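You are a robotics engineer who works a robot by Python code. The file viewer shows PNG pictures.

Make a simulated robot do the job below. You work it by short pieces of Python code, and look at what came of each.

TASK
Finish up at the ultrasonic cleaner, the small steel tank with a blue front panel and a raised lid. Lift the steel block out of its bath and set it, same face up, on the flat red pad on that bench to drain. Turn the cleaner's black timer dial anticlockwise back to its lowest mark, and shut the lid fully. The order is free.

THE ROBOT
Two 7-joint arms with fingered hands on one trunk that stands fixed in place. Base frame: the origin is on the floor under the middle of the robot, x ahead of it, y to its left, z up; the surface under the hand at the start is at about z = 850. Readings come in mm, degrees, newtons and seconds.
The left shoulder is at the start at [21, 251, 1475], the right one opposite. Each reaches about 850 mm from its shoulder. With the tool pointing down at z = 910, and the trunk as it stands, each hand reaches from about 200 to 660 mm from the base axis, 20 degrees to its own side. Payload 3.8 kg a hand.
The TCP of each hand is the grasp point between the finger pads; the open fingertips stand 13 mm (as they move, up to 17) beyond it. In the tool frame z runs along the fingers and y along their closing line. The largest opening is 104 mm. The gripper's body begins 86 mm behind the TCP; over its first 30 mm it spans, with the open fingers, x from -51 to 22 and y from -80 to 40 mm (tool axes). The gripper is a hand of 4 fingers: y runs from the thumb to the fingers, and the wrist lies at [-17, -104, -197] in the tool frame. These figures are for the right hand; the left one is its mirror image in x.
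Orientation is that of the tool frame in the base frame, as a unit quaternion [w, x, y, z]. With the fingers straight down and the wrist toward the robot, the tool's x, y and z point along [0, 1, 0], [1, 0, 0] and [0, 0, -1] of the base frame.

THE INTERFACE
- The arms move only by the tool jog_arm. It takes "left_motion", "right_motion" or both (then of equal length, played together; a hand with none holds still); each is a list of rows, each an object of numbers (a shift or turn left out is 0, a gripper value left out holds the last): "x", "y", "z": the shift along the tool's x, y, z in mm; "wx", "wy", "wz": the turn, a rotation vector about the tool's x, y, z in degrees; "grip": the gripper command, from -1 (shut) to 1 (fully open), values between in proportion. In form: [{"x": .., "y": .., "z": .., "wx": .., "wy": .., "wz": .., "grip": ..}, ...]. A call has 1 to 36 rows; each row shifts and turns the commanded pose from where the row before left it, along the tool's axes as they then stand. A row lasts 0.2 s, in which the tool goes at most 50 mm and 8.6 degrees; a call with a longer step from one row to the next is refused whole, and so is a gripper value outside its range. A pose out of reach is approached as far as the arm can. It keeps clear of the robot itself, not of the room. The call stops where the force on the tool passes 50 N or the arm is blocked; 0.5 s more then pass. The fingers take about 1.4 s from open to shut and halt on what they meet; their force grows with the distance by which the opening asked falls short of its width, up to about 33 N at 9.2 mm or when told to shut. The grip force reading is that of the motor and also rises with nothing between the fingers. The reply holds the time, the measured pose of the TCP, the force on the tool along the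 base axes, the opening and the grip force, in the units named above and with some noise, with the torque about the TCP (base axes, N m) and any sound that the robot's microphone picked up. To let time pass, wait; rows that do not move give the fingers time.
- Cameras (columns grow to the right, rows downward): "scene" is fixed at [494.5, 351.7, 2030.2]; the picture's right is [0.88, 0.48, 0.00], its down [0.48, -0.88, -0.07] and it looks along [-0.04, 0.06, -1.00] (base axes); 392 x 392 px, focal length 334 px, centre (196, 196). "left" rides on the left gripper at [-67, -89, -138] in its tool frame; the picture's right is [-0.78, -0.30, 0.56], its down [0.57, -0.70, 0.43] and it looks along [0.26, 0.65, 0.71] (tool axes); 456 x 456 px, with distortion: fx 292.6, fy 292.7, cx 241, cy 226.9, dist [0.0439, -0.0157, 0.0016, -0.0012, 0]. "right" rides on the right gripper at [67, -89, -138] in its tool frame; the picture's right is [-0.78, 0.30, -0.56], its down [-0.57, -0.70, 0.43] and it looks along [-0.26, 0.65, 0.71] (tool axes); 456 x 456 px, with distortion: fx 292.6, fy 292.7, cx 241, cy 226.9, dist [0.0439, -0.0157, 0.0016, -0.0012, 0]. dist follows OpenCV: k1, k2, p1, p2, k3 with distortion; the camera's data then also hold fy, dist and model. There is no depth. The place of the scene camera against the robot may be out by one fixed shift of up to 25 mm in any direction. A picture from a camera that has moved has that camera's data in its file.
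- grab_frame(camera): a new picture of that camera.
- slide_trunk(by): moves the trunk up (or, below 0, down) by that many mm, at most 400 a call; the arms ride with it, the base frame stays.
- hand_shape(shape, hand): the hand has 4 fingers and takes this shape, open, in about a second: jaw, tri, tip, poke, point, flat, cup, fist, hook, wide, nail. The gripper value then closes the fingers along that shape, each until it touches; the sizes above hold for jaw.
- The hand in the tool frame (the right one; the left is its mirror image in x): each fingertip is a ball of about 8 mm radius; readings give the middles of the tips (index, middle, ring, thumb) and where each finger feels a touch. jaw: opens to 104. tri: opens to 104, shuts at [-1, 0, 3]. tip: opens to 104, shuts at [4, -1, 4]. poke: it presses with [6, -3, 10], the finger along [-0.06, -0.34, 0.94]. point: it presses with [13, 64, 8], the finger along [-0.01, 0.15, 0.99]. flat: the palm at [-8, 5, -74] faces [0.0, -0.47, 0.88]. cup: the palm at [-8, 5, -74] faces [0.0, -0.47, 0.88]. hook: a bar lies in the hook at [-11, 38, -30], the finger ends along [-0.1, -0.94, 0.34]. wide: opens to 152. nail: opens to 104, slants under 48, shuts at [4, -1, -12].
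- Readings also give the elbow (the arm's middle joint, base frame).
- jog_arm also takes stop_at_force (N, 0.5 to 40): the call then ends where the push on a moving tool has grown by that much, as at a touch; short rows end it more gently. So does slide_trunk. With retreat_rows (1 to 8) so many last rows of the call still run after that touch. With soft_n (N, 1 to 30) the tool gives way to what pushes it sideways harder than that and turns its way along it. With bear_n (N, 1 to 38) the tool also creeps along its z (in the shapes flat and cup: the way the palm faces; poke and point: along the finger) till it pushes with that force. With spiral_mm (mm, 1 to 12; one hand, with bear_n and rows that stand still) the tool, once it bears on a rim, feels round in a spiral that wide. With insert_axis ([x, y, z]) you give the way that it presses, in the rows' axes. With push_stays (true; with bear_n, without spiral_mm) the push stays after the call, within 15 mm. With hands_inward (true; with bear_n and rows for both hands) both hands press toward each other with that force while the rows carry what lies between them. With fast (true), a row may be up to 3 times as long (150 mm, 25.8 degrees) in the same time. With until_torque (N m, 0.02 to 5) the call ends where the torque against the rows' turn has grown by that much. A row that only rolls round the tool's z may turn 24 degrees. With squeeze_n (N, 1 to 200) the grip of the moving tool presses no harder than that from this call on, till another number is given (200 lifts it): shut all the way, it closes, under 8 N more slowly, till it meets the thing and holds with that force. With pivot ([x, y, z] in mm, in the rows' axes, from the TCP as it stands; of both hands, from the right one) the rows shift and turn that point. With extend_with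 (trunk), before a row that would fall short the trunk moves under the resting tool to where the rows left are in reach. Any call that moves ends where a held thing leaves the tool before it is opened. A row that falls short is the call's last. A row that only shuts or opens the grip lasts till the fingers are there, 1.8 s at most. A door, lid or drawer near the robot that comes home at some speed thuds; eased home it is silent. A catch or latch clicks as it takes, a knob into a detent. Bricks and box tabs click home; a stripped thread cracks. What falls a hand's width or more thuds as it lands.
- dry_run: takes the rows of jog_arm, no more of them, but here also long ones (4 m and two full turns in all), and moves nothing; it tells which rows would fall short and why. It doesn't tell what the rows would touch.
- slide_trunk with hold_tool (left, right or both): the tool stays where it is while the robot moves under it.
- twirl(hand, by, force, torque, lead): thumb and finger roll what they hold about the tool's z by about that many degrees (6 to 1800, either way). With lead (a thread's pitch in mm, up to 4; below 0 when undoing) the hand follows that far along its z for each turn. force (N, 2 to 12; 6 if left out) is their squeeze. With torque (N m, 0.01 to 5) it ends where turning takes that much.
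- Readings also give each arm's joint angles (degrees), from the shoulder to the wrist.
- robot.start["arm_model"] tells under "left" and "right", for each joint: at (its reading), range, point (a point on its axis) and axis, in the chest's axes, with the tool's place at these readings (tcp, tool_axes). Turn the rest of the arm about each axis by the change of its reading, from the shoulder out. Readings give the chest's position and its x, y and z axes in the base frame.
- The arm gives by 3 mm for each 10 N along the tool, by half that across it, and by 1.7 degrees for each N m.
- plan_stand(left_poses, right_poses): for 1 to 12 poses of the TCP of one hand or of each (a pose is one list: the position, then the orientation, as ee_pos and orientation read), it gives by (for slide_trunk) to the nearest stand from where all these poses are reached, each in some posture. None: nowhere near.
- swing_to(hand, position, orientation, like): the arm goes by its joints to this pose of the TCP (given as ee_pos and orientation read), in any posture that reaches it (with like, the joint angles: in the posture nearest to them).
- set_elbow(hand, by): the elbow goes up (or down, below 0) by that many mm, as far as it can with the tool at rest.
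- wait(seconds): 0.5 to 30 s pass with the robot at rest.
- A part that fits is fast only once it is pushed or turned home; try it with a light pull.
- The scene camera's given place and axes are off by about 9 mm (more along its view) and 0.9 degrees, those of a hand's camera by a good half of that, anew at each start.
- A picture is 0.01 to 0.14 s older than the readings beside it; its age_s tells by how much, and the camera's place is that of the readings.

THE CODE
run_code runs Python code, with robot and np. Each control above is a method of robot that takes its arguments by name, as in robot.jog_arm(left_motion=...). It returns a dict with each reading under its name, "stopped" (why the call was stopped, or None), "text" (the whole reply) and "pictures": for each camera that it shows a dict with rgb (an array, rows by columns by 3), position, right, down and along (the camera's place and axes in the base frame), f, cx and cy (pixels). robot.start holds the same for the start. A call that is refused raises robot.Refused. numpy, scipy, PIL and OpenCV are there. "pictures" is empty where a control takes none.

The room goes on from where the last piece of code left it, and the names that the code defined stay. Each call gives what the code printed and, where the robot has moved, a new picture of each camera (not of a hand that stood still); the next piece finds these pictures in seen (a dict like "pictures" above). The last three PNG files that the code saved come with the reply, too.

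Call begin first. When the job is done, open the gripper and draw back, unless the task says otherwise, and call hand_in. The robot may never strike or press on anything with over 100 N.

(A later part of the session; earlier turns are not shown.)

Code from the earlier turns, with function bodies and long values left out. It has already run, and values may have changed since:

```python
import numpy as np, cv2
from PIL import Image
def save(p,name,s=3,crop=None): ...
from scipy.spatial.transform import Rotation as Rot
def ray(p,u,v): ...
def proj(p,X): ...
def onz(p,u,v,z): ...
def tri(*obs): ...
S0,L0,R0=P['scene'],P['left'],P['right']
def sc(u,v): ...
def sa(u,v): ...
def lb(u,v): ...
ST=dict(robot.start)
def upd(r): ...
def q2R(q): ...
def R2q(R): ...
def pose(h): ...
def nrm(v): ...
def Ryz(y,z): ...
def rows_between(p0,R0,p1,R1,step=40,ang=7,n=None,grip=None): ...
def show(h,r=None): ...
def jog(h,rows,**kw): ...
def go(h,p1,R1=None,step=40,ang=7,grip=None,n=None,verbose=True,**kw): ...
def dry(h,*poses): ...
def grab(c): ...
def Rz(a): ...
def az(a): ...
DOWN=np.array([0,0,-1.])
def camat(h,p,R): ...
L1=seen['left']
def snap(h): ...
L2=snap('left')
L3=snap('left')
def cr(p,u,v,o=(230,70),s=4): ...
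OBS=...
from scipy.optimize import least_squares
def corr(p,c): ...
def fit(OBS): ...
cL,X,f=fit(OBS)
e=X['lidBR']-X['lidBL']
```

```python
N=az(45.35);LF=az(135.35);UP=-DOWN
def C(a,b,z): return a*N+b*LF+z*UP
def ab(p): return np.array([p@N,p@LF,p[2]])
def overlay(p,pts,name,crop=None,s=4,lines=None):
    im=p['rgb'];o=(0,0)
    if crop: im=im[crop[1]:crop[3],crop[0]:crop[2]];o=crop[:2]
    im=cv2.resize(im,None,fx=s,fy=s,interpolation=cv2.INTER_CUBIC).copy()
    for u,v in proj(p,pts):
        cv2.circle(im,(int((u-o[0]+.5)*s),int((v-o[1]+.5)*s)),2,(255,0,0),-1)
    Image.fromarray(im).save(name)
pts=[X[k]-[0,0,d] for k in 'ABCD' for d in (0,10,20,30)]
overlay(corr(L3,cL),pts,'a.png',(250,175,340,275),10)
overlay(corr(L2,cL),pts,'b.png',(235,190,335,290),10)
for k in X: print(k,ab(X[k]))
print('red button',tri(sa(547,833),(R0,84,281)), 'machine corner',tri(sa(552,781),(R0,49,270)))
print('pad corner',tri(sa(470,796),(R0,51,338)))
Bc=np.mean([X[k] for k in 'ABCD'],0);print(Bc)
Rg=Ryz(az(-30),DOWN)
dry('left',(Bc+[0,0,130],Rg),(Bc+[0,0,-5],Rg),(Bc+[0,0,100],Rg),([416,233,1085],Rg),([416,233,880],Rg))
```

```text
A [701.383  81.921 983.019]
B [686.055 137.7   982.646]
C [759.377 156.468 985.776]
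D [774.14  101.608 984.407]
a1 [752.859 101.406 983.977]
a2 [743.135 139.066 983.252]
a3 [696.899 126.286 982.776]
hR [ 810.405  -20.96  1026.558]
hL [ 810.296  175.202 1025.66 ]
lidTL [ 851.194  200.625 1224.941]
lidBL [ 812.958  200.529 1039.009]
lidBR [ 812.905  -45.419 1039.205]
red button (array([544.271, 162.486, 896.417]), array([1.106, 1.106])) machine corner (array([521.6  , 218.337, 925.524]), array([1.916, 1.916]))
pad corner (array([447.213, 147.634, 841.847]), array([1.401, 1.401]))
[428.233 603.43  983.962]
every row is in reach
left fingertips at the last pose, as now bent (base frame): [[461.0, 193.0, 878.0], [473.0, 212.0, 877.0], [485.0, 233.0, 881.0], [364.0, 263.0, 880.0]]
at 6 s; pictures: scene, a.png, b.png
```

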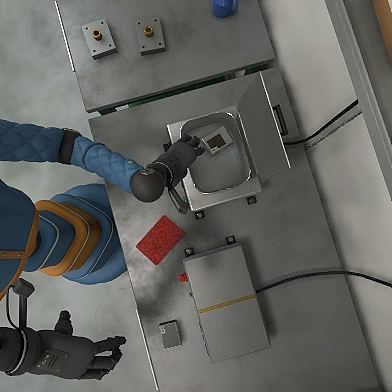

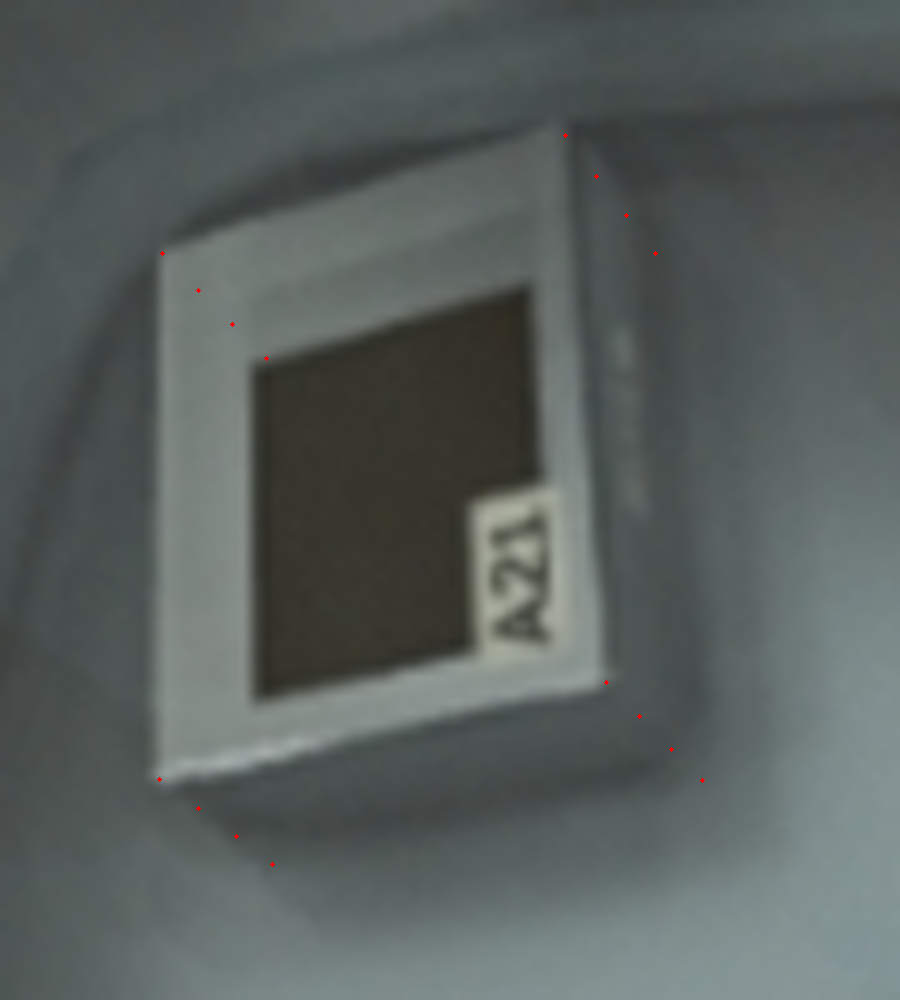

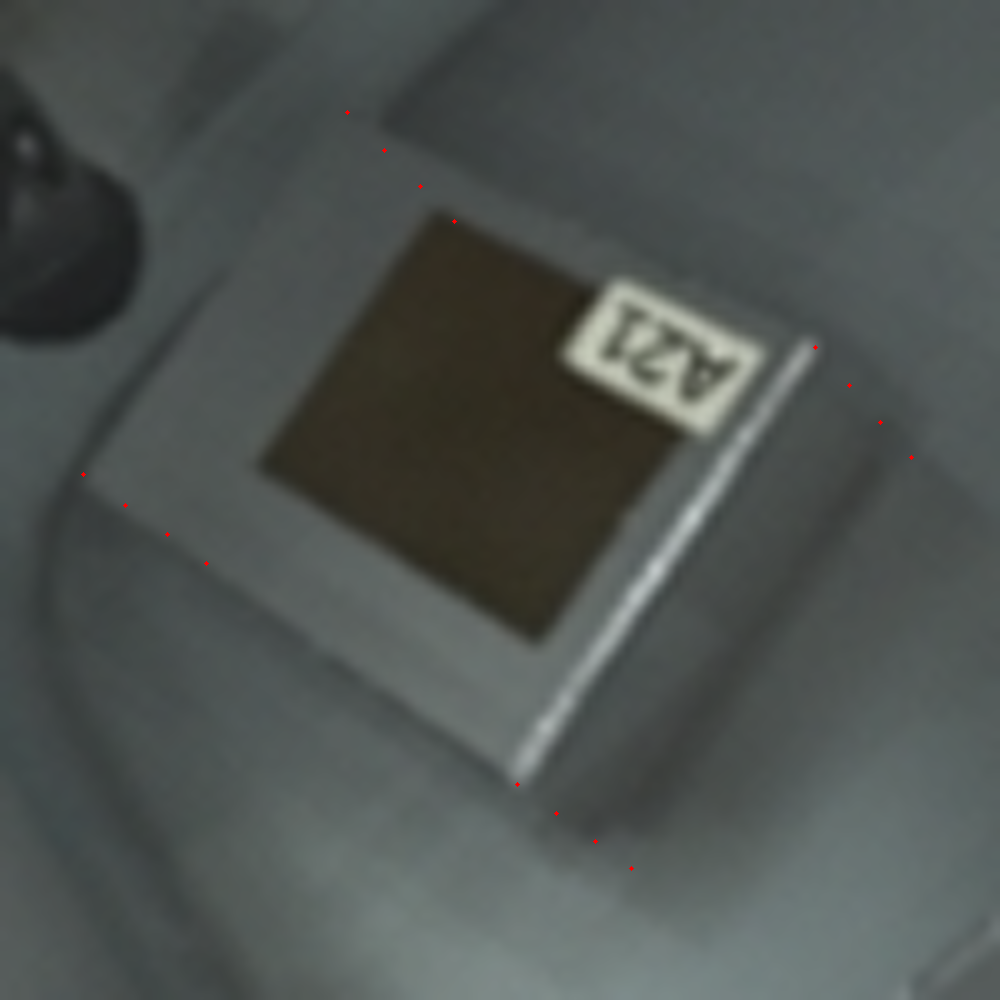

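```python
r=go('left',C(640,100,1130),Ryz(az(28),DOWN))
r=go('left',C(660,120,1110),Rg)
L4=snap('left')
G=Bc-3*az(60); G[2]=1060
r=go('left',G,Rg,grip=0.65,step=25)
r=jog('left',[dict(grip=0.65)]*2);show('left');print(r['text'])
L5=snap('left')
pts=[X[k] for k in 'ABCD']
overlay(corr(L4,cL),pts,'a.png',None,2)
overlay(corr(L5,cL),pts,'b.png',(170,130,400,430),4)
```

```text
left t 8.2 pos [ 379.   526.7 1132.1] y [ 0.884  0.467 -0.008] z [-0.009  0.001 -1.   ] F [-0.7, -0.6, 1.0] M [-0.01, 0.02, -0.03] w 103.7 gf 0.0 stop None
   q [-9.0, 34.0, 27.2, 116.0, 26.3, -82.7, 19.3] elbow [6.1, 438.9, 1215.0]
left t 10.5 pos [ 378.8  551.5 1108.4] y [ 0.867 -0.498  0.005] z [ 0.005 -0.001 -1.   ] F [-0.1, -0.2, -1.2] M [-0.01, 0.02, -0.04] w 103.7 gf 0.1 stop None
   q [-8.2, 49.4, 25.9, 88.3, 76.4, -74.9, -49.5] elbow [18.5, 504.1, 1272.1]
left t 11.8 pos [ 427.1  602.5 1058.7] y [ 0.867 -0.498 -0.004] z [-0.004 -0.    -1.   ] F [0.1, 0.0, -0.2] M [0.03, -0.02, 0.01] w 84.4 gf 0.1 stop None
   q [13.3, 49.4, 11.9, 59.2, 75.7, -72.5, -65.6] elbow [97.0, 498.5, 1283.7]
left t 12.2 pos [ 426.8  602.7 1059. ] y [ 0.867 -0.498 -0.004] z [-0.004  0.002 -1.   ] F [-0.4, 0.3, 0.5] M [-0.01, 0.01, 0.04] w 85.4 gf 0.0 stop None
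   q [13.1, 49.4, 12.0, 59.3, 75.6, -72.3, -65.5] elbow [94.2, 497.3, 1280.1]
t: 12.2
left_ee_pos: [426.8, 602.7, 1059.0]
left_orientation: [-0.002, 0.866, 0.501, -0.001]
left_ft_force: [-0.4, 0.3, 0.5]
left_mean force: [-0.12, 0.1, -0.06]
left_moment: [-0.01, 0.01, 0.04]
left_width: 85.4
left_grip_force: 0.0
left_shape: jaw
left_fingertips: [[-10.6, 51.2, 4.2], [10.5, 51.1, 3.5], [33.9, 51.0, -0.6], [0.2, -52.4, 3.5]]
left_joint angles: [13.1, 49.4, 12.0, 59.3, 75.6, -72.3, -65.5]
left_elbow: [94.2, 497.3, 1280.1]
right_ee_pos: [426.5, 71.3, 1374.2]
right_orientation: [0.001, 0.707, 0.707, -0.001]
right_ft_force: [0.7, 0.5, -0.2]
right_mean force: [-0.01, -0.25, 0.05]
right_moment: [0.02, 0.01, 0.02]
right_width: 103.6
right_grip_force: 0.0
right_shape: jaw
right_fingertips: [[12.0, 59.6, 2.8], [-11.5, 60.0, 3.4], [-35.2, 59.6, -0.4], [-0.2, -59.9, 1.4]]
right_joint angles: [103.4, 4.4, -85.2, 102.3, -112.8, 97.6, -84.5]
right_elbow: [336.4, -247.1, 1550.8]
left joints allow a turn about the tool's z of: [30.0, -190.0]
trunk travel left (down, up): [-625.0, 131.0]
chest position: [5.3, 1.9, 1475.1]
chest axes: [[1.0, -0.0001, -0.0063], [0.0001, 1.0, -0.0019], [0.0063, 0.0019, 1.0]]
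at 12 s; pictures: scene, left, a.png, b.png
```

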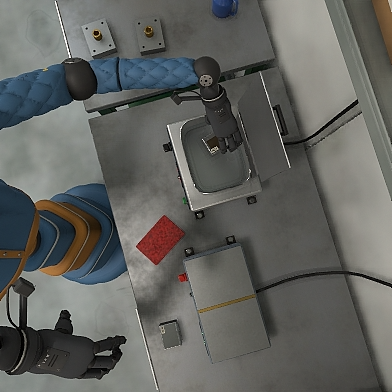

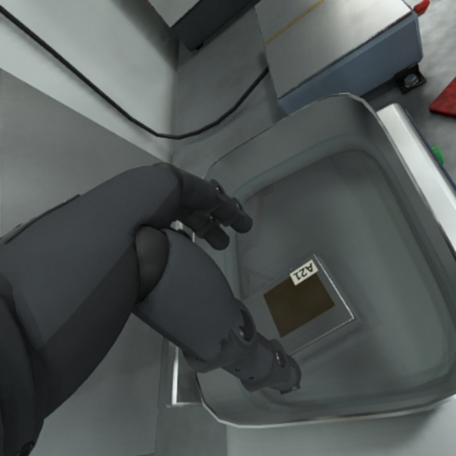

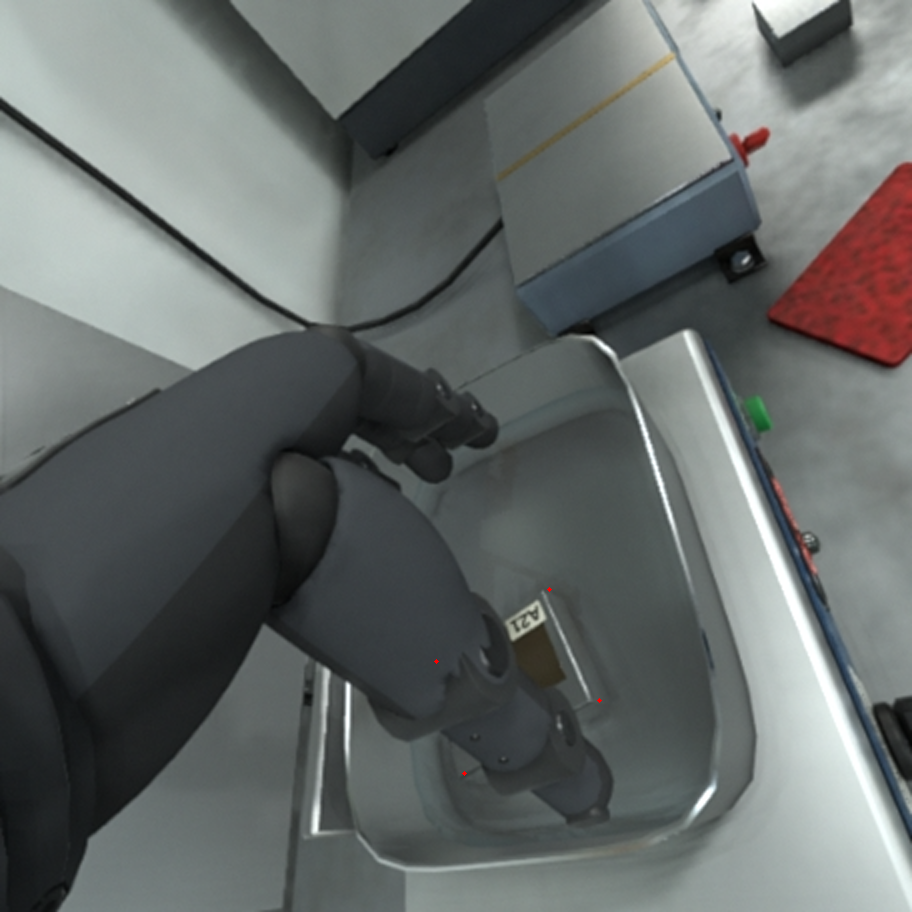

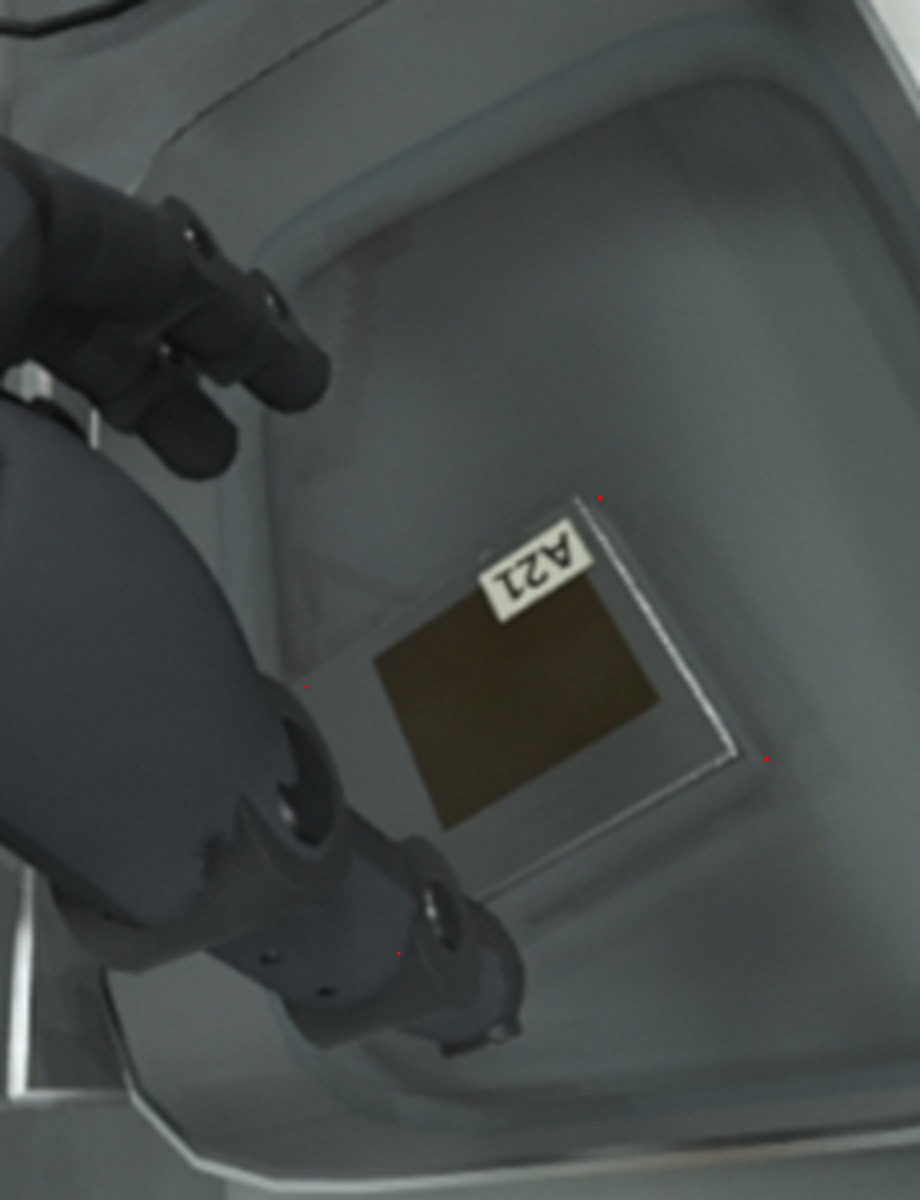

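```python
def c5(u,v): return cr(L5,u,v,(170,130),4)
def c4(u,v): return cr(L4,u,v,(0,0),2)
OBS['A']+=[c5(576,495),c4(543,589)]
OBS['B']+=[c5(736,753),c4(591,700)]
OBS['a1']+=[c5(373,659)]
OBS['a2']+=[c5(444,831)]
OBS['a3']+=[c5(661,700),c4(567,680)]
OBS['hL']+=[c5(17,1095),c4(314,833)]
OBS['bolt']=[c4(742,260),(L5,411,80),lb(905,45)]
cL,X,f=fit(OBS);print(cL,np.std(f));
for k in X: print(k,X[k],ab(X[k]))
Bc=np.mean([X[k] for k in 'ABCD'],0);print(Bc)
e=X['C']+X['D']-X['A']-X['B'];print(np.degrees(np.arctan2(e[1],e[0])))
e=X['a2']-X['a3'];print(np.degrees(np.arctan2(e[1],e[0])))
e=X['A']-X['B'];print(np.degrees(np.arctan2(e[1],e[0])),np.linalg.norm(e))
p,R=pose('left');tips=[p+R@t for t in np.array(ST['left_fingertips'])]
overlay(corr(L5,cL),[X[k] for k in 'ABCD']+tips,'b.png',(170,130,400,430),4)
for uv in [(768,316),(893,366),(905,163)]: print(onz(corr(L4,cL),*c4(*uv)[1:],855))
```

```text
[ 0.687  2.656 -1.656  0.075 -0.252  0.015] 0.9476731364373175
A [436.911 556.1   983.353] [702.666  79.989 983.353]
B [386.48  584.835 982.534] [687.668 136.06  982.534]
C [424.367 650.219 986.515] [760.808 155.057 986.515]
D [473.883 621.888 985.25 ] [775.452  99.92  985.25 ]
a1 [459.407 607.044 983.81 ] [754.719  99.787 983.81 ]
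a2 [425.505 626.053 984.085] [744.417 137.264 984.085]
a3 [401.8   583.904 983.246] [697.772 124.507 983.246]
hR [ 586.393  560.463 1027.599] [ 810.823  -23.288 1027.599]
hL [ 446.976  698.414 1027.826] [ 810.984  172.843 1027.826]
lidTL [ 456.818  744.574 1227.312] [ 850.74   198.281 1227.312]
lidBL [ 430.977  718.963 1040.713] [ 814.36   198.666 1040.713]
lidBR [ 605.551  545.099 1040.239] [ 813.356  -47.715 1040.239]
bolt [522.375 247.181 847.645] [ 542.96  -197.912  847.645]
[430.41  603.261 984.413]
60.286967621336984
60.6459516986733
-29.6744563710423 58.04831117959963
[473.229 299.979 855.   ]
[382.162 322.19  855.   ]
[441.794 160.025 855.   ]
at 12 s; pictures: b.png
```

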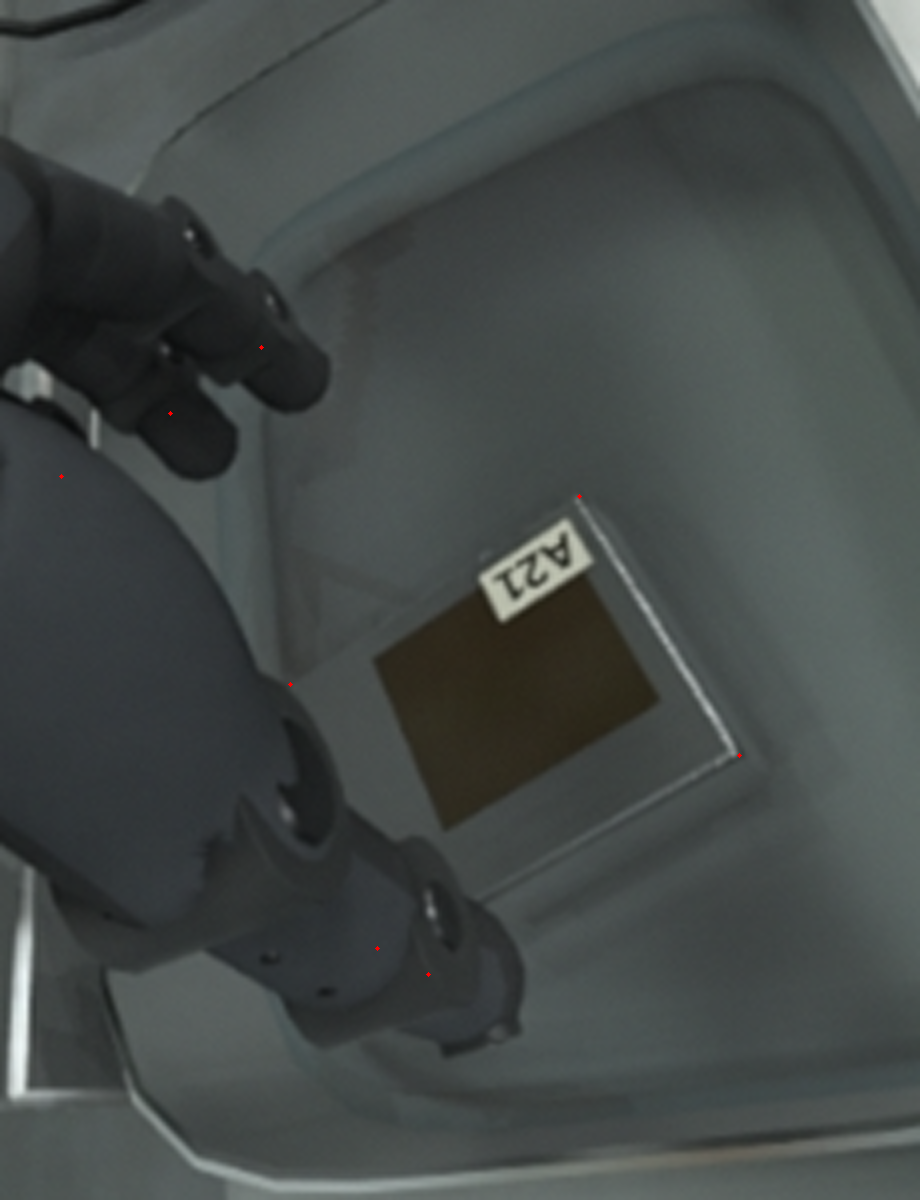

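```python
Rg=Ryz(az(-29.6),DOWN)
G=Bc-3*az(60.4)
r=go('left',[G[0],G[1],1030],Rg,step=15)
r=go('left',[G[0],G[1],995],Rg,step=6,stop_at_force=4)
L6=snap('left')
if not r['stopped']:
    r=go('left',[G[0],G[1],972],Rg,step=2,stop_at_force=3)
print(r['text'])
save(L6,'a.png',3,(150,130,400,430))
```

```text
left t 13.1 pos [ 427.8  600.5 1031.2] y [ 0.867 -0.498  0.005] z [ 0.001 -0.009 -1.   ] F [-0.3, 0.7, -0.6] M [0.0, 0.05, 0.05] w 85.4 gf 0.0 stop None
   q [15.5, 47.2, 10.6, 53.4, 75.4, -70.2, -70.2] elbow [105.6, 492.6, 1275.0]
left t 14.9 pos [430.4 601.4 994.1] y [ 0.87  -0.492 -0.001] z [ 0.001  0.003 -1.   ] F [-0.5, 1.6, -0.4] M [-0.01, -0.01, -0.03] w 85.4 gf 0.1 stop None
   q [18.8, 44.6, 9.2, 45.0, 74.5, -66.8, -76.4] elbow [119.6, 479.8, 1269.3]
left t 18.0 pos [429.7 600.9 977.3] y [ 0.87  -0.492  0.005] z [ 0.005 -0.001 -1.   ] F [-1.0, -0.4, 1.6] M [-0.02, -0.03, 0.01] w 85.4 gf 0.0 stop stopped in row 12 (left hand): the force on the tool changed by as much as was asked; the commanded pose now lies on the row's line, as far along as the tool got
   q [21.1, 43.3, 8.8, 39.4, 74.6, -65.3, -80.8] elbow [130.3, 474.8, 1269.0]
t: 18.0
left_ee_pos: [429.7, 600.9, 977.3]
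left_orientation: [0.002, 0.864, 0.504, 0.002]
left_ft_force: [-1.0, -0.4, 1.6]
left_moment: [-0.02, -0.03, 0.01]
left_width: 85.4
left_grip_force: 0.0
left_shape: jaw
left_fingertips: [[-10.6, 51.2, 4.2], [10.5, 51.1, 3.5], [33.9, 51.0, -0.6], [0.2, -52.4, 3.5]]
left_touch: [-, [9.8, 52.4, 12.7], -, -]
left_joint angles: [21.1, 43.3, 8.8, 39.4, 74.6, -65.3, -80.8]
left_elbow: [130.3, 474.8, 1269.0]
right_ee_pos: [426.2, 71.5, 1374.1]
right_orientation: [0.0, 0.707, 0.707, -0.002]
right_ft_force: [-0.3, -0.9, -0.3]
right_moment: [-0.02, 0.01, -0.01]
right_width: 103.6
right_grip_force: 0.0
right_shape: jaw
right_fingertips: [[12.0, 59.6, 2.8], [-11.5, 60.0, 3.4], [-35.2, 59.6, -0.4], [-0.2, -59.9, 1.4]]
right_joint angles: [103.4, 4.3, -85.2, 102.3, -112.8, 97.6, -84.5]
right_elbow: [335.2, -244.6, 1553.0]
left joints allow a turn about the tool's z of: [10.0, -160.0]
trunk travel left (down, up): [-625.0, 131.0]
chest position: [5.3, 1.7, 1475.1]
chest axes: [[1.0, 0.0, -0.0062], [0.0, 1.0, -0.0017], [0.0062, 0.0017, 1.0]]
stopped in row 12 (left hand): the force on the tool changed by as much as was asked; the commanded pose now lies on the row's line, as far along as the tool got
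at 18 s; pictures: scene, left, a.png
```

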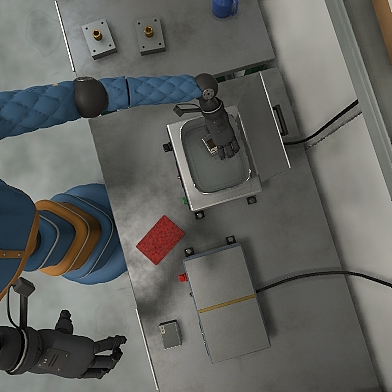

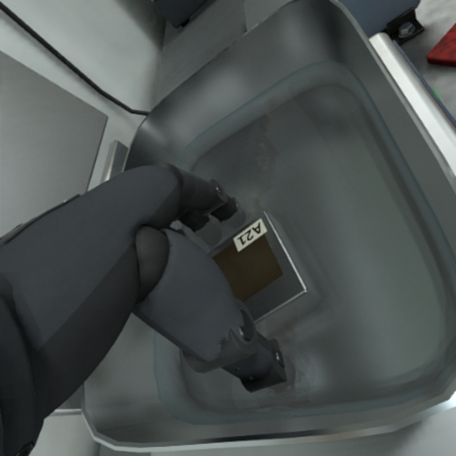

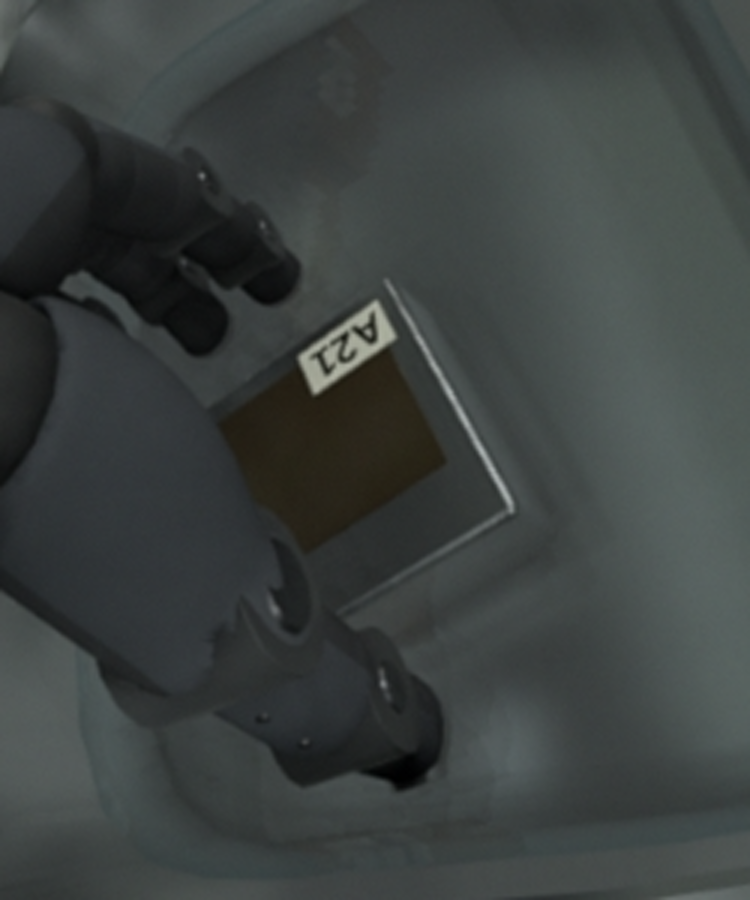

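```python
r=jog('left',[dict(z=-2),dict()]);show('left')
r=jog('left',[dict(grip=0.4),dict(grip=0.25),dict(grip=0.15),dict(grip=0.05)]);show('left');print(ST.get('left_touch'),ST['left_fingertips'])
r=jog('left',[dict(grip=-1),dict(),dict()]);show('left');print(r.get('left_touch'),ST['left_fingertips'])
```

```text
left t 18.6 pos [429.6 601.1 978.2] y [ 0.87  -0.492  0.004] z [ 0.004  0.    -1.   ] F [0.3, 0.0, -0.2] M [0.02, -0.01, -0.03] w 85.5 gf 0.0 stop None
   q [20.8, 43.4, 8.9, 40.0, 74.6, -65.4, -80.3] elbow [128.4, 477.1, 1269.0]
left t 21.1 pos [429.3 600.9 978.1] y [ 0.872 -0.49   0.004] z [ 0.004  0.    -1.   ] F [-0.4, -0.1, 0.1] M [0.01, -0.03, 0.02] w 54.8 gf 5.7 stop None
   q [20.7, 43.4, 8.9, 40.0, 74.6, -65.4, -80.2] elbow [128.4, 477.1, 1269.0]
[[-10.1, 28.3, 3.7], [10.8, 28.5, 3.7], [32.6, 29.0, 0.1], [0.1, -30.8, 2.9]] [[-9.5, 35.1, 4.1], [9.7, 34.9, 4.0], [32.5, 34.8, 0.0], [0.7, -36.4, 3.0]]
left t 22.1 pos [429.2 600.9 978.3] y [ 0.872 -0.49   0.002] z [ 0.001 -0.002 -1.   ] F [-1.4, -0.2, 0.1] M [0.0, 0.04, 0.05] w 46.2 gf 32.6 stop None
   q [20.8, 43.4, 8.8, 40.0, 74.5, -65.5, -80.1] elbow [128.4, 477.1, 1269.0]
[[-9.3, 28.8, 4.3], [10.7, 28.6, 4.1], [32.7, 29.2, -0.1], [-0.3, -30.4, 3.2]] [[-10.3, 33.9, 3.7], [9.7, 34.9, 4.0], [32.5, 34.8, 0.0], [0.5, -35.9, 3.1]]
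at 22 s; pictures: scene, left
```

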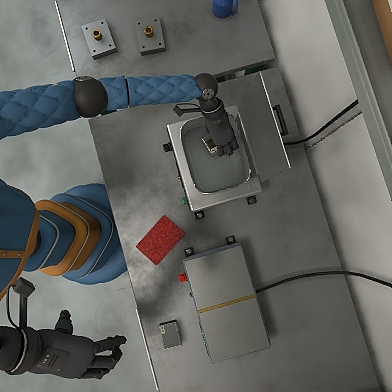

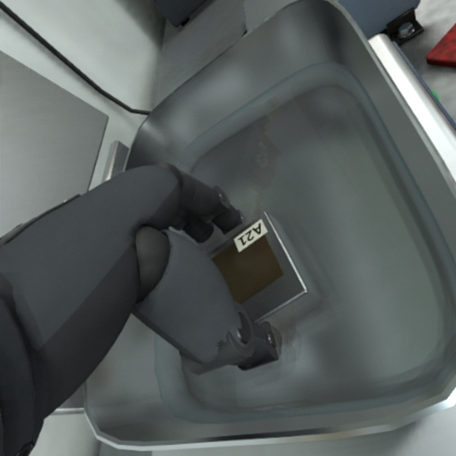

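```python
L7=snap('left')
r=jog('left',[dict(z=-2)]*4+[dict()]*3);show('left');print(r.get('left_touch'),r.get('left_mean force'))
r=jog('left',[dict(z=-4)]*7+[dict()]*3);show('left');print(r.get('left_touch'),r.get('left_mean force'))
L8=snap('left')
a=np.hstack([L7['rgb'][170:380,170:340],L8['rgb'][170:380,170:340]]);save(a,'a.png',4)
```

```text
left t 23.5 pos [429.  599.1 982.7] y [ 0.87  -0.492  0.004] z [ 0.004 -0.002 -1.   ] F [-0.2, 0.3, -9.9] M [-0.05, 0.01, 0.02] w 44.3 gf 32.5 stop None
   q [19.2, 43.8, 9.3, 42.9, 74.6, -65.9, -78.3] elbow [126.4, 477.2, 1267.5]
[[-10.6, 28.7, 4.0], [10.5, 28.8, 4.1], [33.6, 28.7, 1.2], [0.7, -31.5, 3.2]] [0.25, 0.47, -9.33]
left t 25.6 pos [ 429.   599.4 1013.5] y [ 0.87  -0.492  0.004] z [ 0.004 -0.002 -1.   ] F [0.0, 0.0, -11.2] M [-0.03, 0.0, -0.01] w 44.5 gf 32.8 stop None
   q [15.4, 45.8, 10.7, 51.7, 74.8, -68.4, -71.7] elbow [107.4, 485.4, 1268.2]
[[-10.4, 28.9, 4.1], [11.5, 29.3, 3.3], [32.7, 28.9, 0.9], [1.0, -31.1, 3.0]] [-0.35, -0.12, -10.98]
at 26 s; pictures: scene, left, a.png
```

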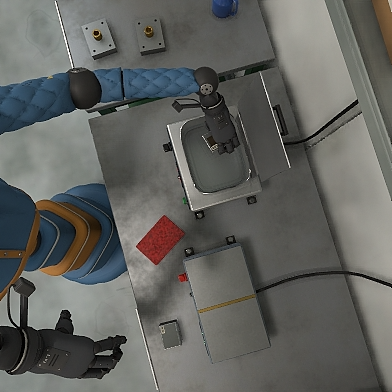

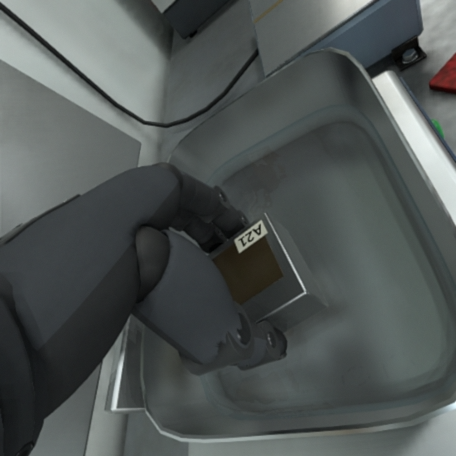

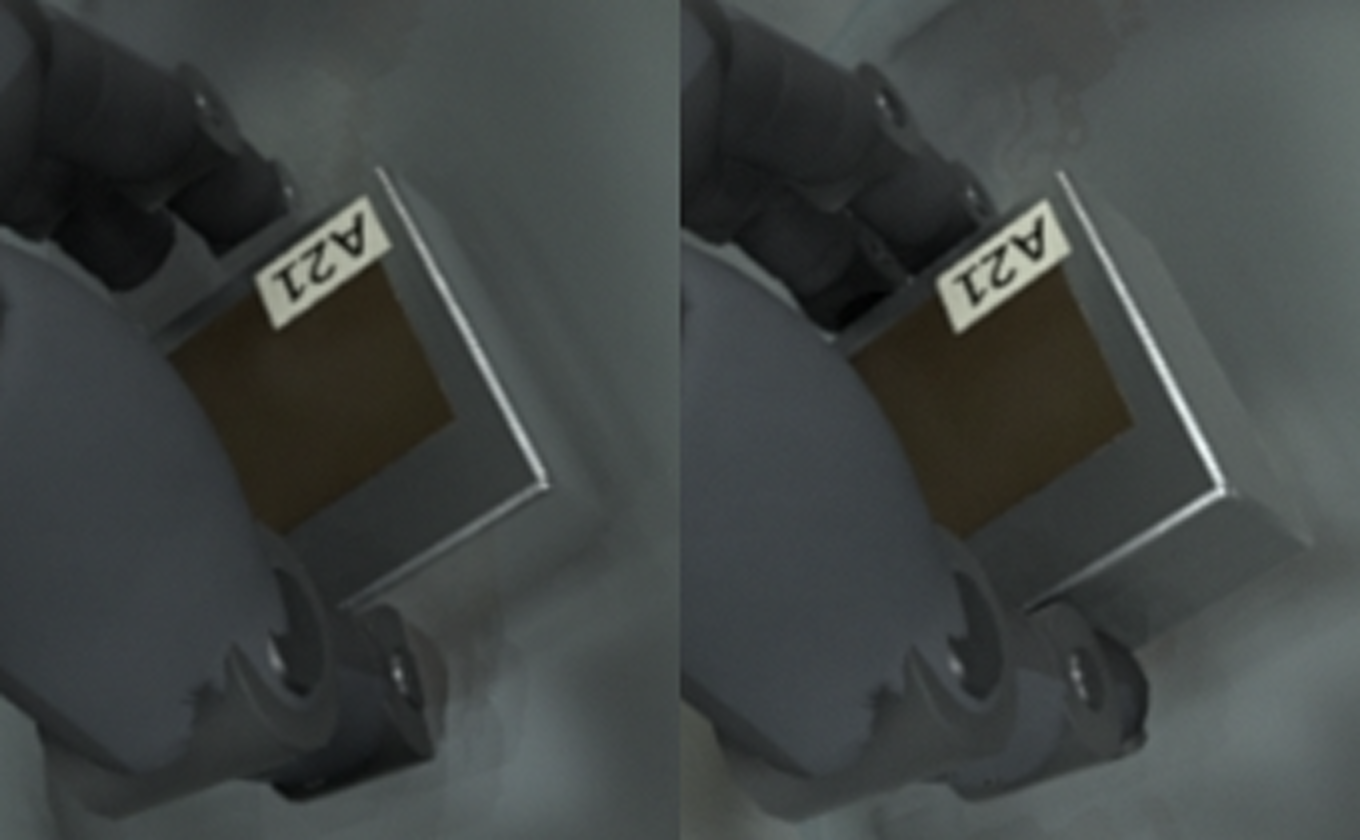

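```python
p,R=L8['tool'];c=corr(L8,cL)
def c8(u,v): return cr(c,u-680,v,(170,170),4)[1:]
for zt in [-10,-6,-2]:
    z=p[2]-zt
    A_=onz(c,*c8(1060,172),z);B_=onz(c,*c8(1222,490),z)
    o,d=ray(c,*c8(1312,545));t=((B_-o)[:2]@d[:2])/(d[:2]@d[:2]);Bb=o+t*d
    print(zt,R.T@(A_-p),R.T@(B_-p),R.T@(Bb-p))
r=jog('left',[dict(z=-6)]*5+[dict()]*2);show('left');print(r.get('left_touch'),r.get('left_mean force'))
r=upd(robot.wait(seconds=6));show('left');print(r.get('left_touch'),r.get('left_mean force'))
L9=snap('left')
a=np.hstack([L8['rgb'][170:380,170:340],L9['rgb'][170:380,170:340]]);save(a,'a.png',4)
```

```text
-10 [-34.128  24.073  -9.883] [-33.936 -31.834 -10.132] [-34.487 -31.679  18.808]
-6 [-33.162  27.672  -5.867] [-32.964 -29.978  -6.124] [-33.532 -29.819  23.719]
-2 [-32.196  31.271  -1.851] [-31.992 -28.123  -2.116] [-32.577 -27.959  28.629]
left t 27.1 pos [ 429.   599.6 1043.8] y [ 0.87  -0.492  0.004] z [ 0.004 -0.002 -1.   ] F [-0.3, -0.5, -11.6] M [-0.03, 0.01, 0.03] w 44.5 gf 33.2 stop None
   q [13.2, 47.9, 12.1, 57.9, 75.1, -70.8, -66.8] elbow [97.7, 492.9, 1274.6]
[[-9.8, 28.4, 3.3], [11.0, 28.9, 3.6], [32.3, 29.0, 1.6], [0.8, -30.8, 2.8]] [0.23, -0.09, -11.09]
left t 33.1 pos [ 428.9  599.5 1043.7] y [ 0.87  -0.492  0.004] z [ 0.004 -0.002 -1.   ] F [1.0, 0.2, -11.2] M [-0.05, 0.04, 0.0] w 44.5 gf 33.2 stop None
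   q [13.2, 47.9, 12.1, 57.9, 75.1, -70.8, -66.8] elbow [97.7, 492.9, 1274.6]
[[-9.9, 29.1, 3.8], [11.1, 29.7, 4.3], [33.0, 29.4, 0.7], [1.2, -31.1, 2.7]] [-0.02, 0.15, -11.17]
at 33 s; pictures: scene, left, a.png
```

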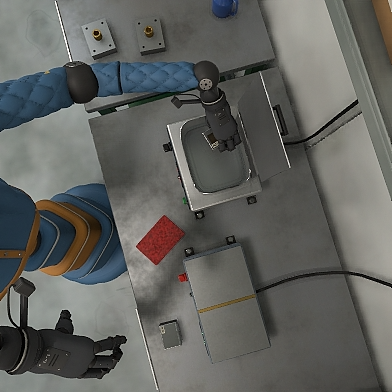

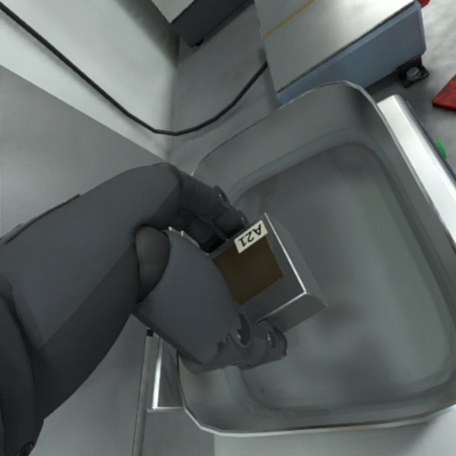

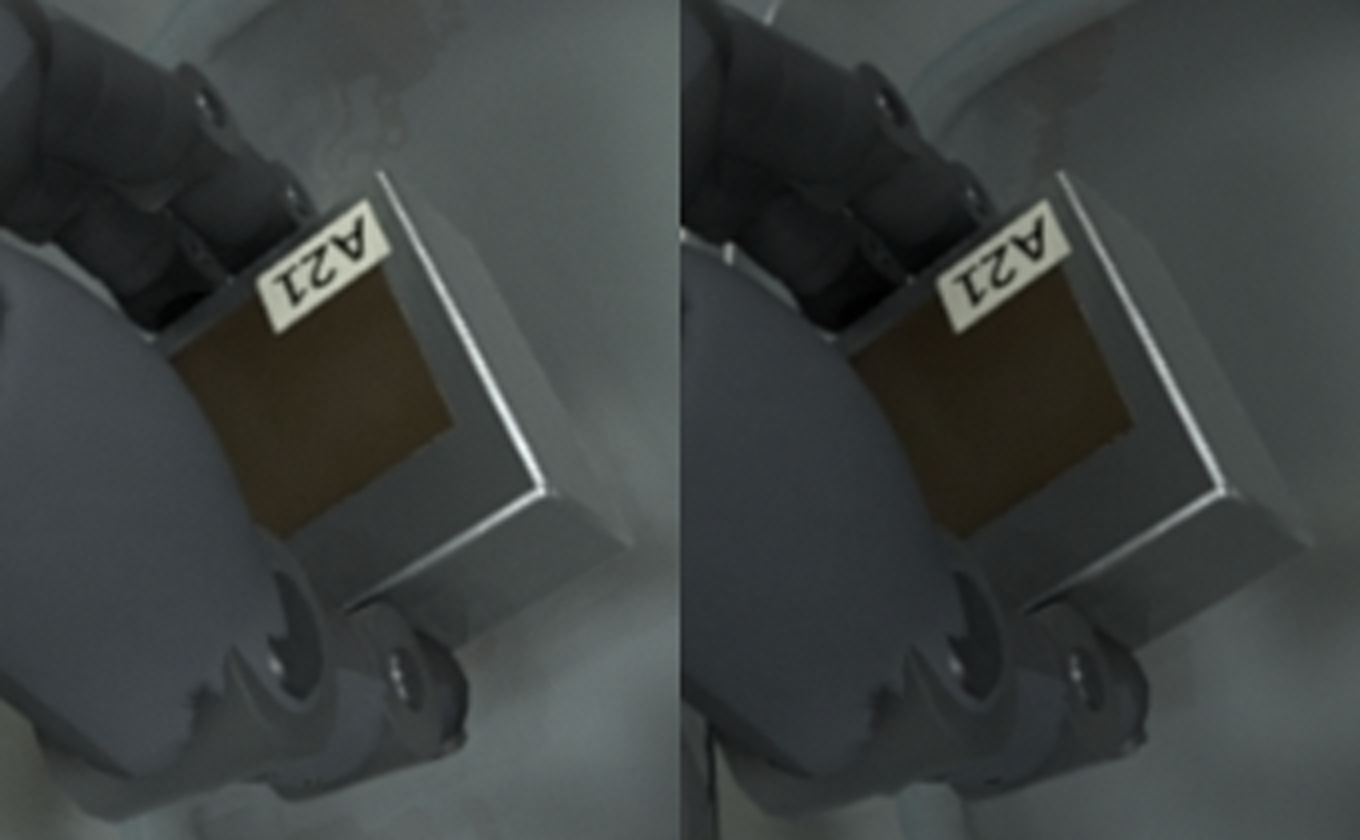

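```python
Rp=Ryz(az(-13.4),DOWN)
r=go('left',[425,590,1080],Rg,step=10)
r=go('left',[412,400,1080],Rg,step=18)
print(r.get('left_touch'))
r=go('left',[405,250,1060],Rp,step=16,ang=3)
print(r.get('left_touch'))
L10=snap('left')
r=go('left',[408,242,960],Rp,step=14)
print(r.get('left_touch'))
L11=snap('left')
save(L10,'a.png',2);save(L11,'b.png',2)
```

```text
left t 34.4 pos [ 424.1  591.2 1079.6] y [ 0.872 -0.49  -0.004] z [-0.004  0.002 -1.   ] F [0.2, 0.2, -10.8] M [-0.05, 0.01, 0.01] w 44.3 gf 33.6 stop None
   q [8.9, 50.1, 14.5, 67.7, 75.1, -73.4, -59.1] elbow [80.9, 500.6, 1278.7]
left t 37.0 pos [ 411.7  398.1 1080.9] y [ 0.868 -0.496  0.003] z [ 0.005  0.003 -1.   ] F [0.2, 0.1, -10.8] M [-0.02, -0.03, 0.0] w 44.3 gf 33.2 stop None
   q [-4.7, 40.5, 9.0, 106.6, 58.0, -69.7, -26.6] elbow [30.7, 464.5, 1232.2]
[[-10.1, 28.9, 3.7], [10.4, 28.6, 3.8], [32.4, 28.7, 1.0], [1.8, -30.8, 3.0]]
left t 39.4 pos [ 404.9  250.1 1061.4] y [ 0.97  -0.241 -0.002] z [-0.003 -0.005 -1.   ] F [0.4, 0.1, -11.2] M [-0.06, 0.02, -0.03] w 44.2 gf 33.3 stop None
   q [-4.1, 21.5, -6.5, 120.6, 20.5, -74.9, 3.3] elbow [27.4, 364.9, 1174.2]
[[-9.7, 28.4, 4.2], [11.2, 29.3, 4.2], [32.6, 29.6, 0.6], [1.0, -31.0, 2.7]]
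left t 41.6 pos [407.2 242.2 957.1] y [ 0.974 -0.226 -0.002] z [-0.001  0.004 -1.   ] F [0.5, -0.1, -11.0] M [-0.03, -0.02, 0.0] w 44.1 gf 32.9 stop None
   q [-6.6, 17.7, -10.2, 104.1, 15.2, -56.7, 1.0] elbow [15.2, 344.0, 1165.5]
[[-9.9, 29.0, 3.3], [11.1, 28.3, 3.9], [33.7, 29.0, 1.9], [0.7, -30.7, 3.1]]
at 42 s; pictures: scene, left, a.png, b.png
```

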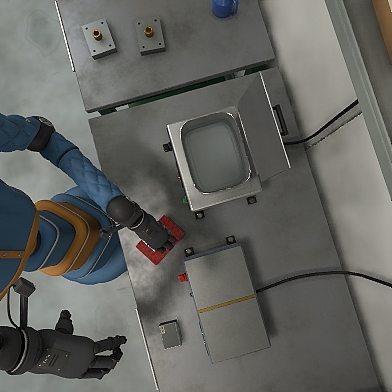

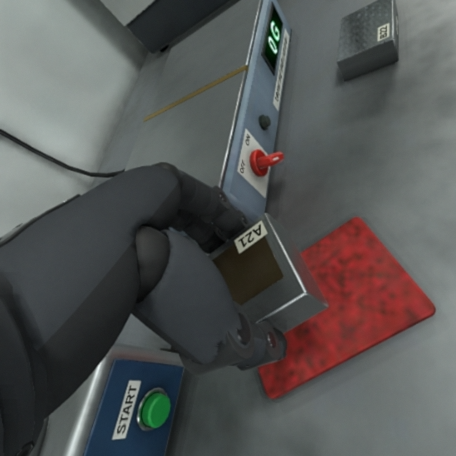

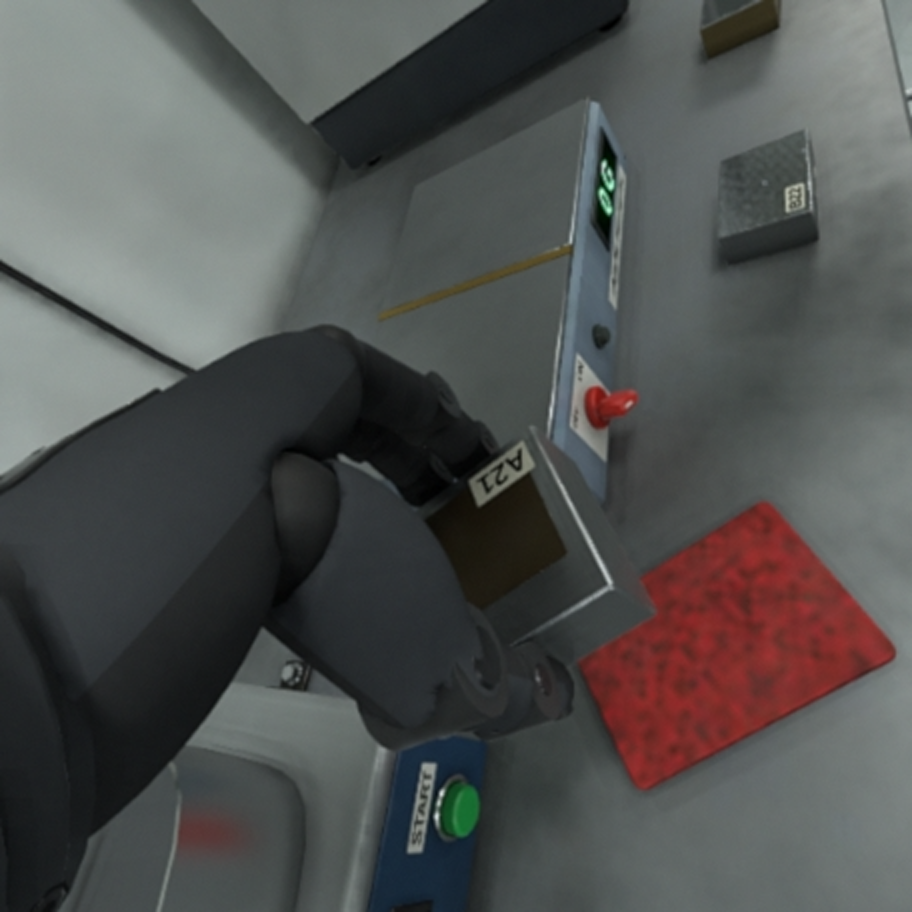

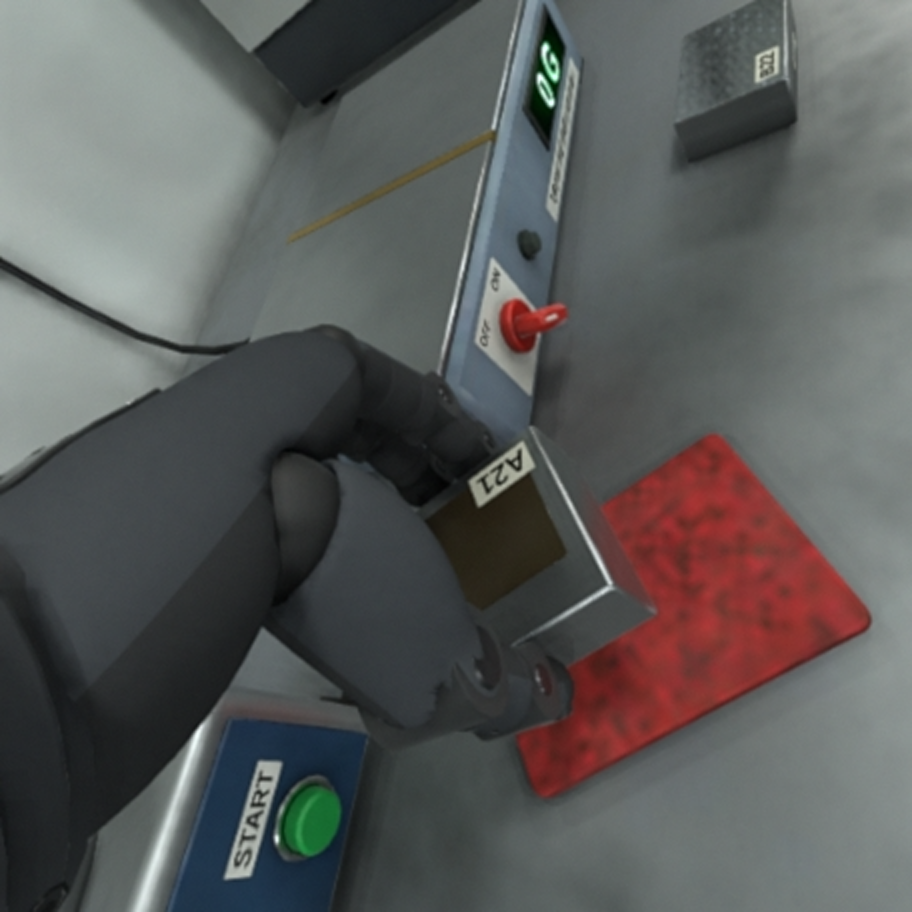

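```python
c10=corr(L10,cL);c11=corr(L11,cL)
K=[]
for u1,u2 in [((766,499),(715,431)),((899,654),(876,622)),((642,792),(543,800))]:
    x,e=tri(cr(c10,*u1,(0,0),2),cr(c11,*u2,(0,0),2));print(x,e,onz(*cr(c11,*u2,(0,0),2),854));K.append(onz(*cr(c11,*u2,(0,0),2),854))
Pc=(K[0]+K[2])/2;e=K[2]-K[1];a=np.degrees(np.arctan2(e[1],e[0]));print(Pc,a)
Rp=Ryz(az(a-90),DOWN)
T=Pc-5*az(a)+1*az(a-90)
r=go('left',[T[0],T[1],900],Rp,step=12)
r=go('left',[T[0],T[1],860],Rp,step=2,stop_at_force=8)
r=upd(robot.wait(seconds=0.6));show('left');print(r.get('left_touch'),r.get('left_mean force'))
```

```text
[447.855 148.403 846.903] [0.088 0.088] [443.741 149.908 854.   ]
[352.2   169.776 844.09 ] [0.252 0.252] [350.266 170.649 854.   ]
[384.463 314.41  840.392] [0.141 0.141] [380.266 308.134 854.   ]
[412.003 229.021 854.   ] 77.69085258008278
left t 43.4 pos [411.  224.6 900.7] y [ 0.976 -0.216 -0.006] z [-0.005  0.003 -1.   ] F [0.3, -0.2, -11.4] M [-0.06, -0.02, 0.0] w 43.8 gf 33.5 stop None
   q [-4.6, 13.6, -12.7, 91.7, 11.9, -47.1, 0.4] elbow [24.5, 318.8, 1160.6]
left t 47.5 pos [413.9 225.  874. ] y [ 0.978 -0.209  0.006] z [ 0.006 -0.001 -1.   ] F [-0.6, 0.4, -9.4] M [0.06, 0.0, -0.02] w 43.7 gf 33.3 stop stopped in row 18 (left hand): the force on the tool changed by as much as was asked; the commanded pose now lies on the row's line, as far along as the tool got
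   q [-3.4, 12.7, -13.1, 85.1, 11.7, -41.4, -0.1] elbow [30.6, 314.8, 1158.4]
left t 48.1 pos [413.5 225.  873.9] y [ 0.978 -0.209  0.006] z [ 0.006 -0.001 -1.   ] F [0.7, 0.2, -8.6] M [0.04, 0.02, -0.03] w 43.7 gf 33.0 stop None
   q [-3.6, 12.7, -13.1, 85.2, 11.6, -41.3, -0.1] elbow [30.4, 316.2, 1158.0]
[[-10.3, 28.9, 4.4], [10.5, 28.9, 3.7], [32.8, 29.5, 1.3], [1.0, -30.5, 3.9]] [-0.05, -0.28, -8.75]
at 48 s; pictures: scene, left
```

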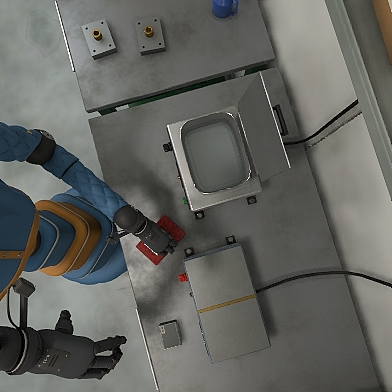

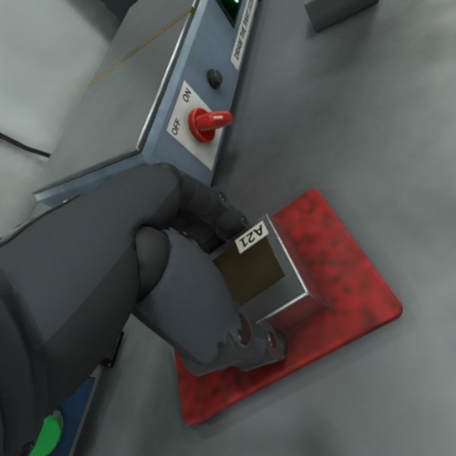

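```python
for i in range(5):
    r=jog('left',[dict(z=1.0),dict(),dict(),dict()]);f=r['left_mean force'];print(ST['left_ee_pos'],f,ST['left_moment'])
    if f[2]>-1.5: break
r=jog('left',[dict(grip=0.05),dict(grip=0.2),dict(grip=0.35),dict(grip=0.5),dict()]);show('left');print(r.get('left_touch'))
```

```text
[413.7, 225.2, 873.8] [0.16, -0.6, -5.97] [0.08, 0.04, -0.03]
[413.9, 224.9, 873.6] [-0.94, 0.21, -3.5] [0.03, 0.03, 0.01]
[413.9, 225.0, 873.6] [-1.21, 0.22, -2.28] [0.02, 0.04, -0.01]
[414.1, 225.7, 874.2] [-0.99, 0.05, 0.2] [0.08, 0.03, -0.01]
left t 54.9 pos [412.4 226.2 875.3] y [ 0.978 -0.209  0.003] z [ 0.003 -0.    -1.   ] F [-1.2, 0.1, 0.3] M [0.0, -0.01, 0.01] w 77.7 gf 0.1 stop None
   q [-3.5, 12.9, -13.1, 85.0, 12.0, -41.4, -0.2] elbow [29.0, 318.1, 1158.4]
None
at 55 s; pictures: scene, left
```

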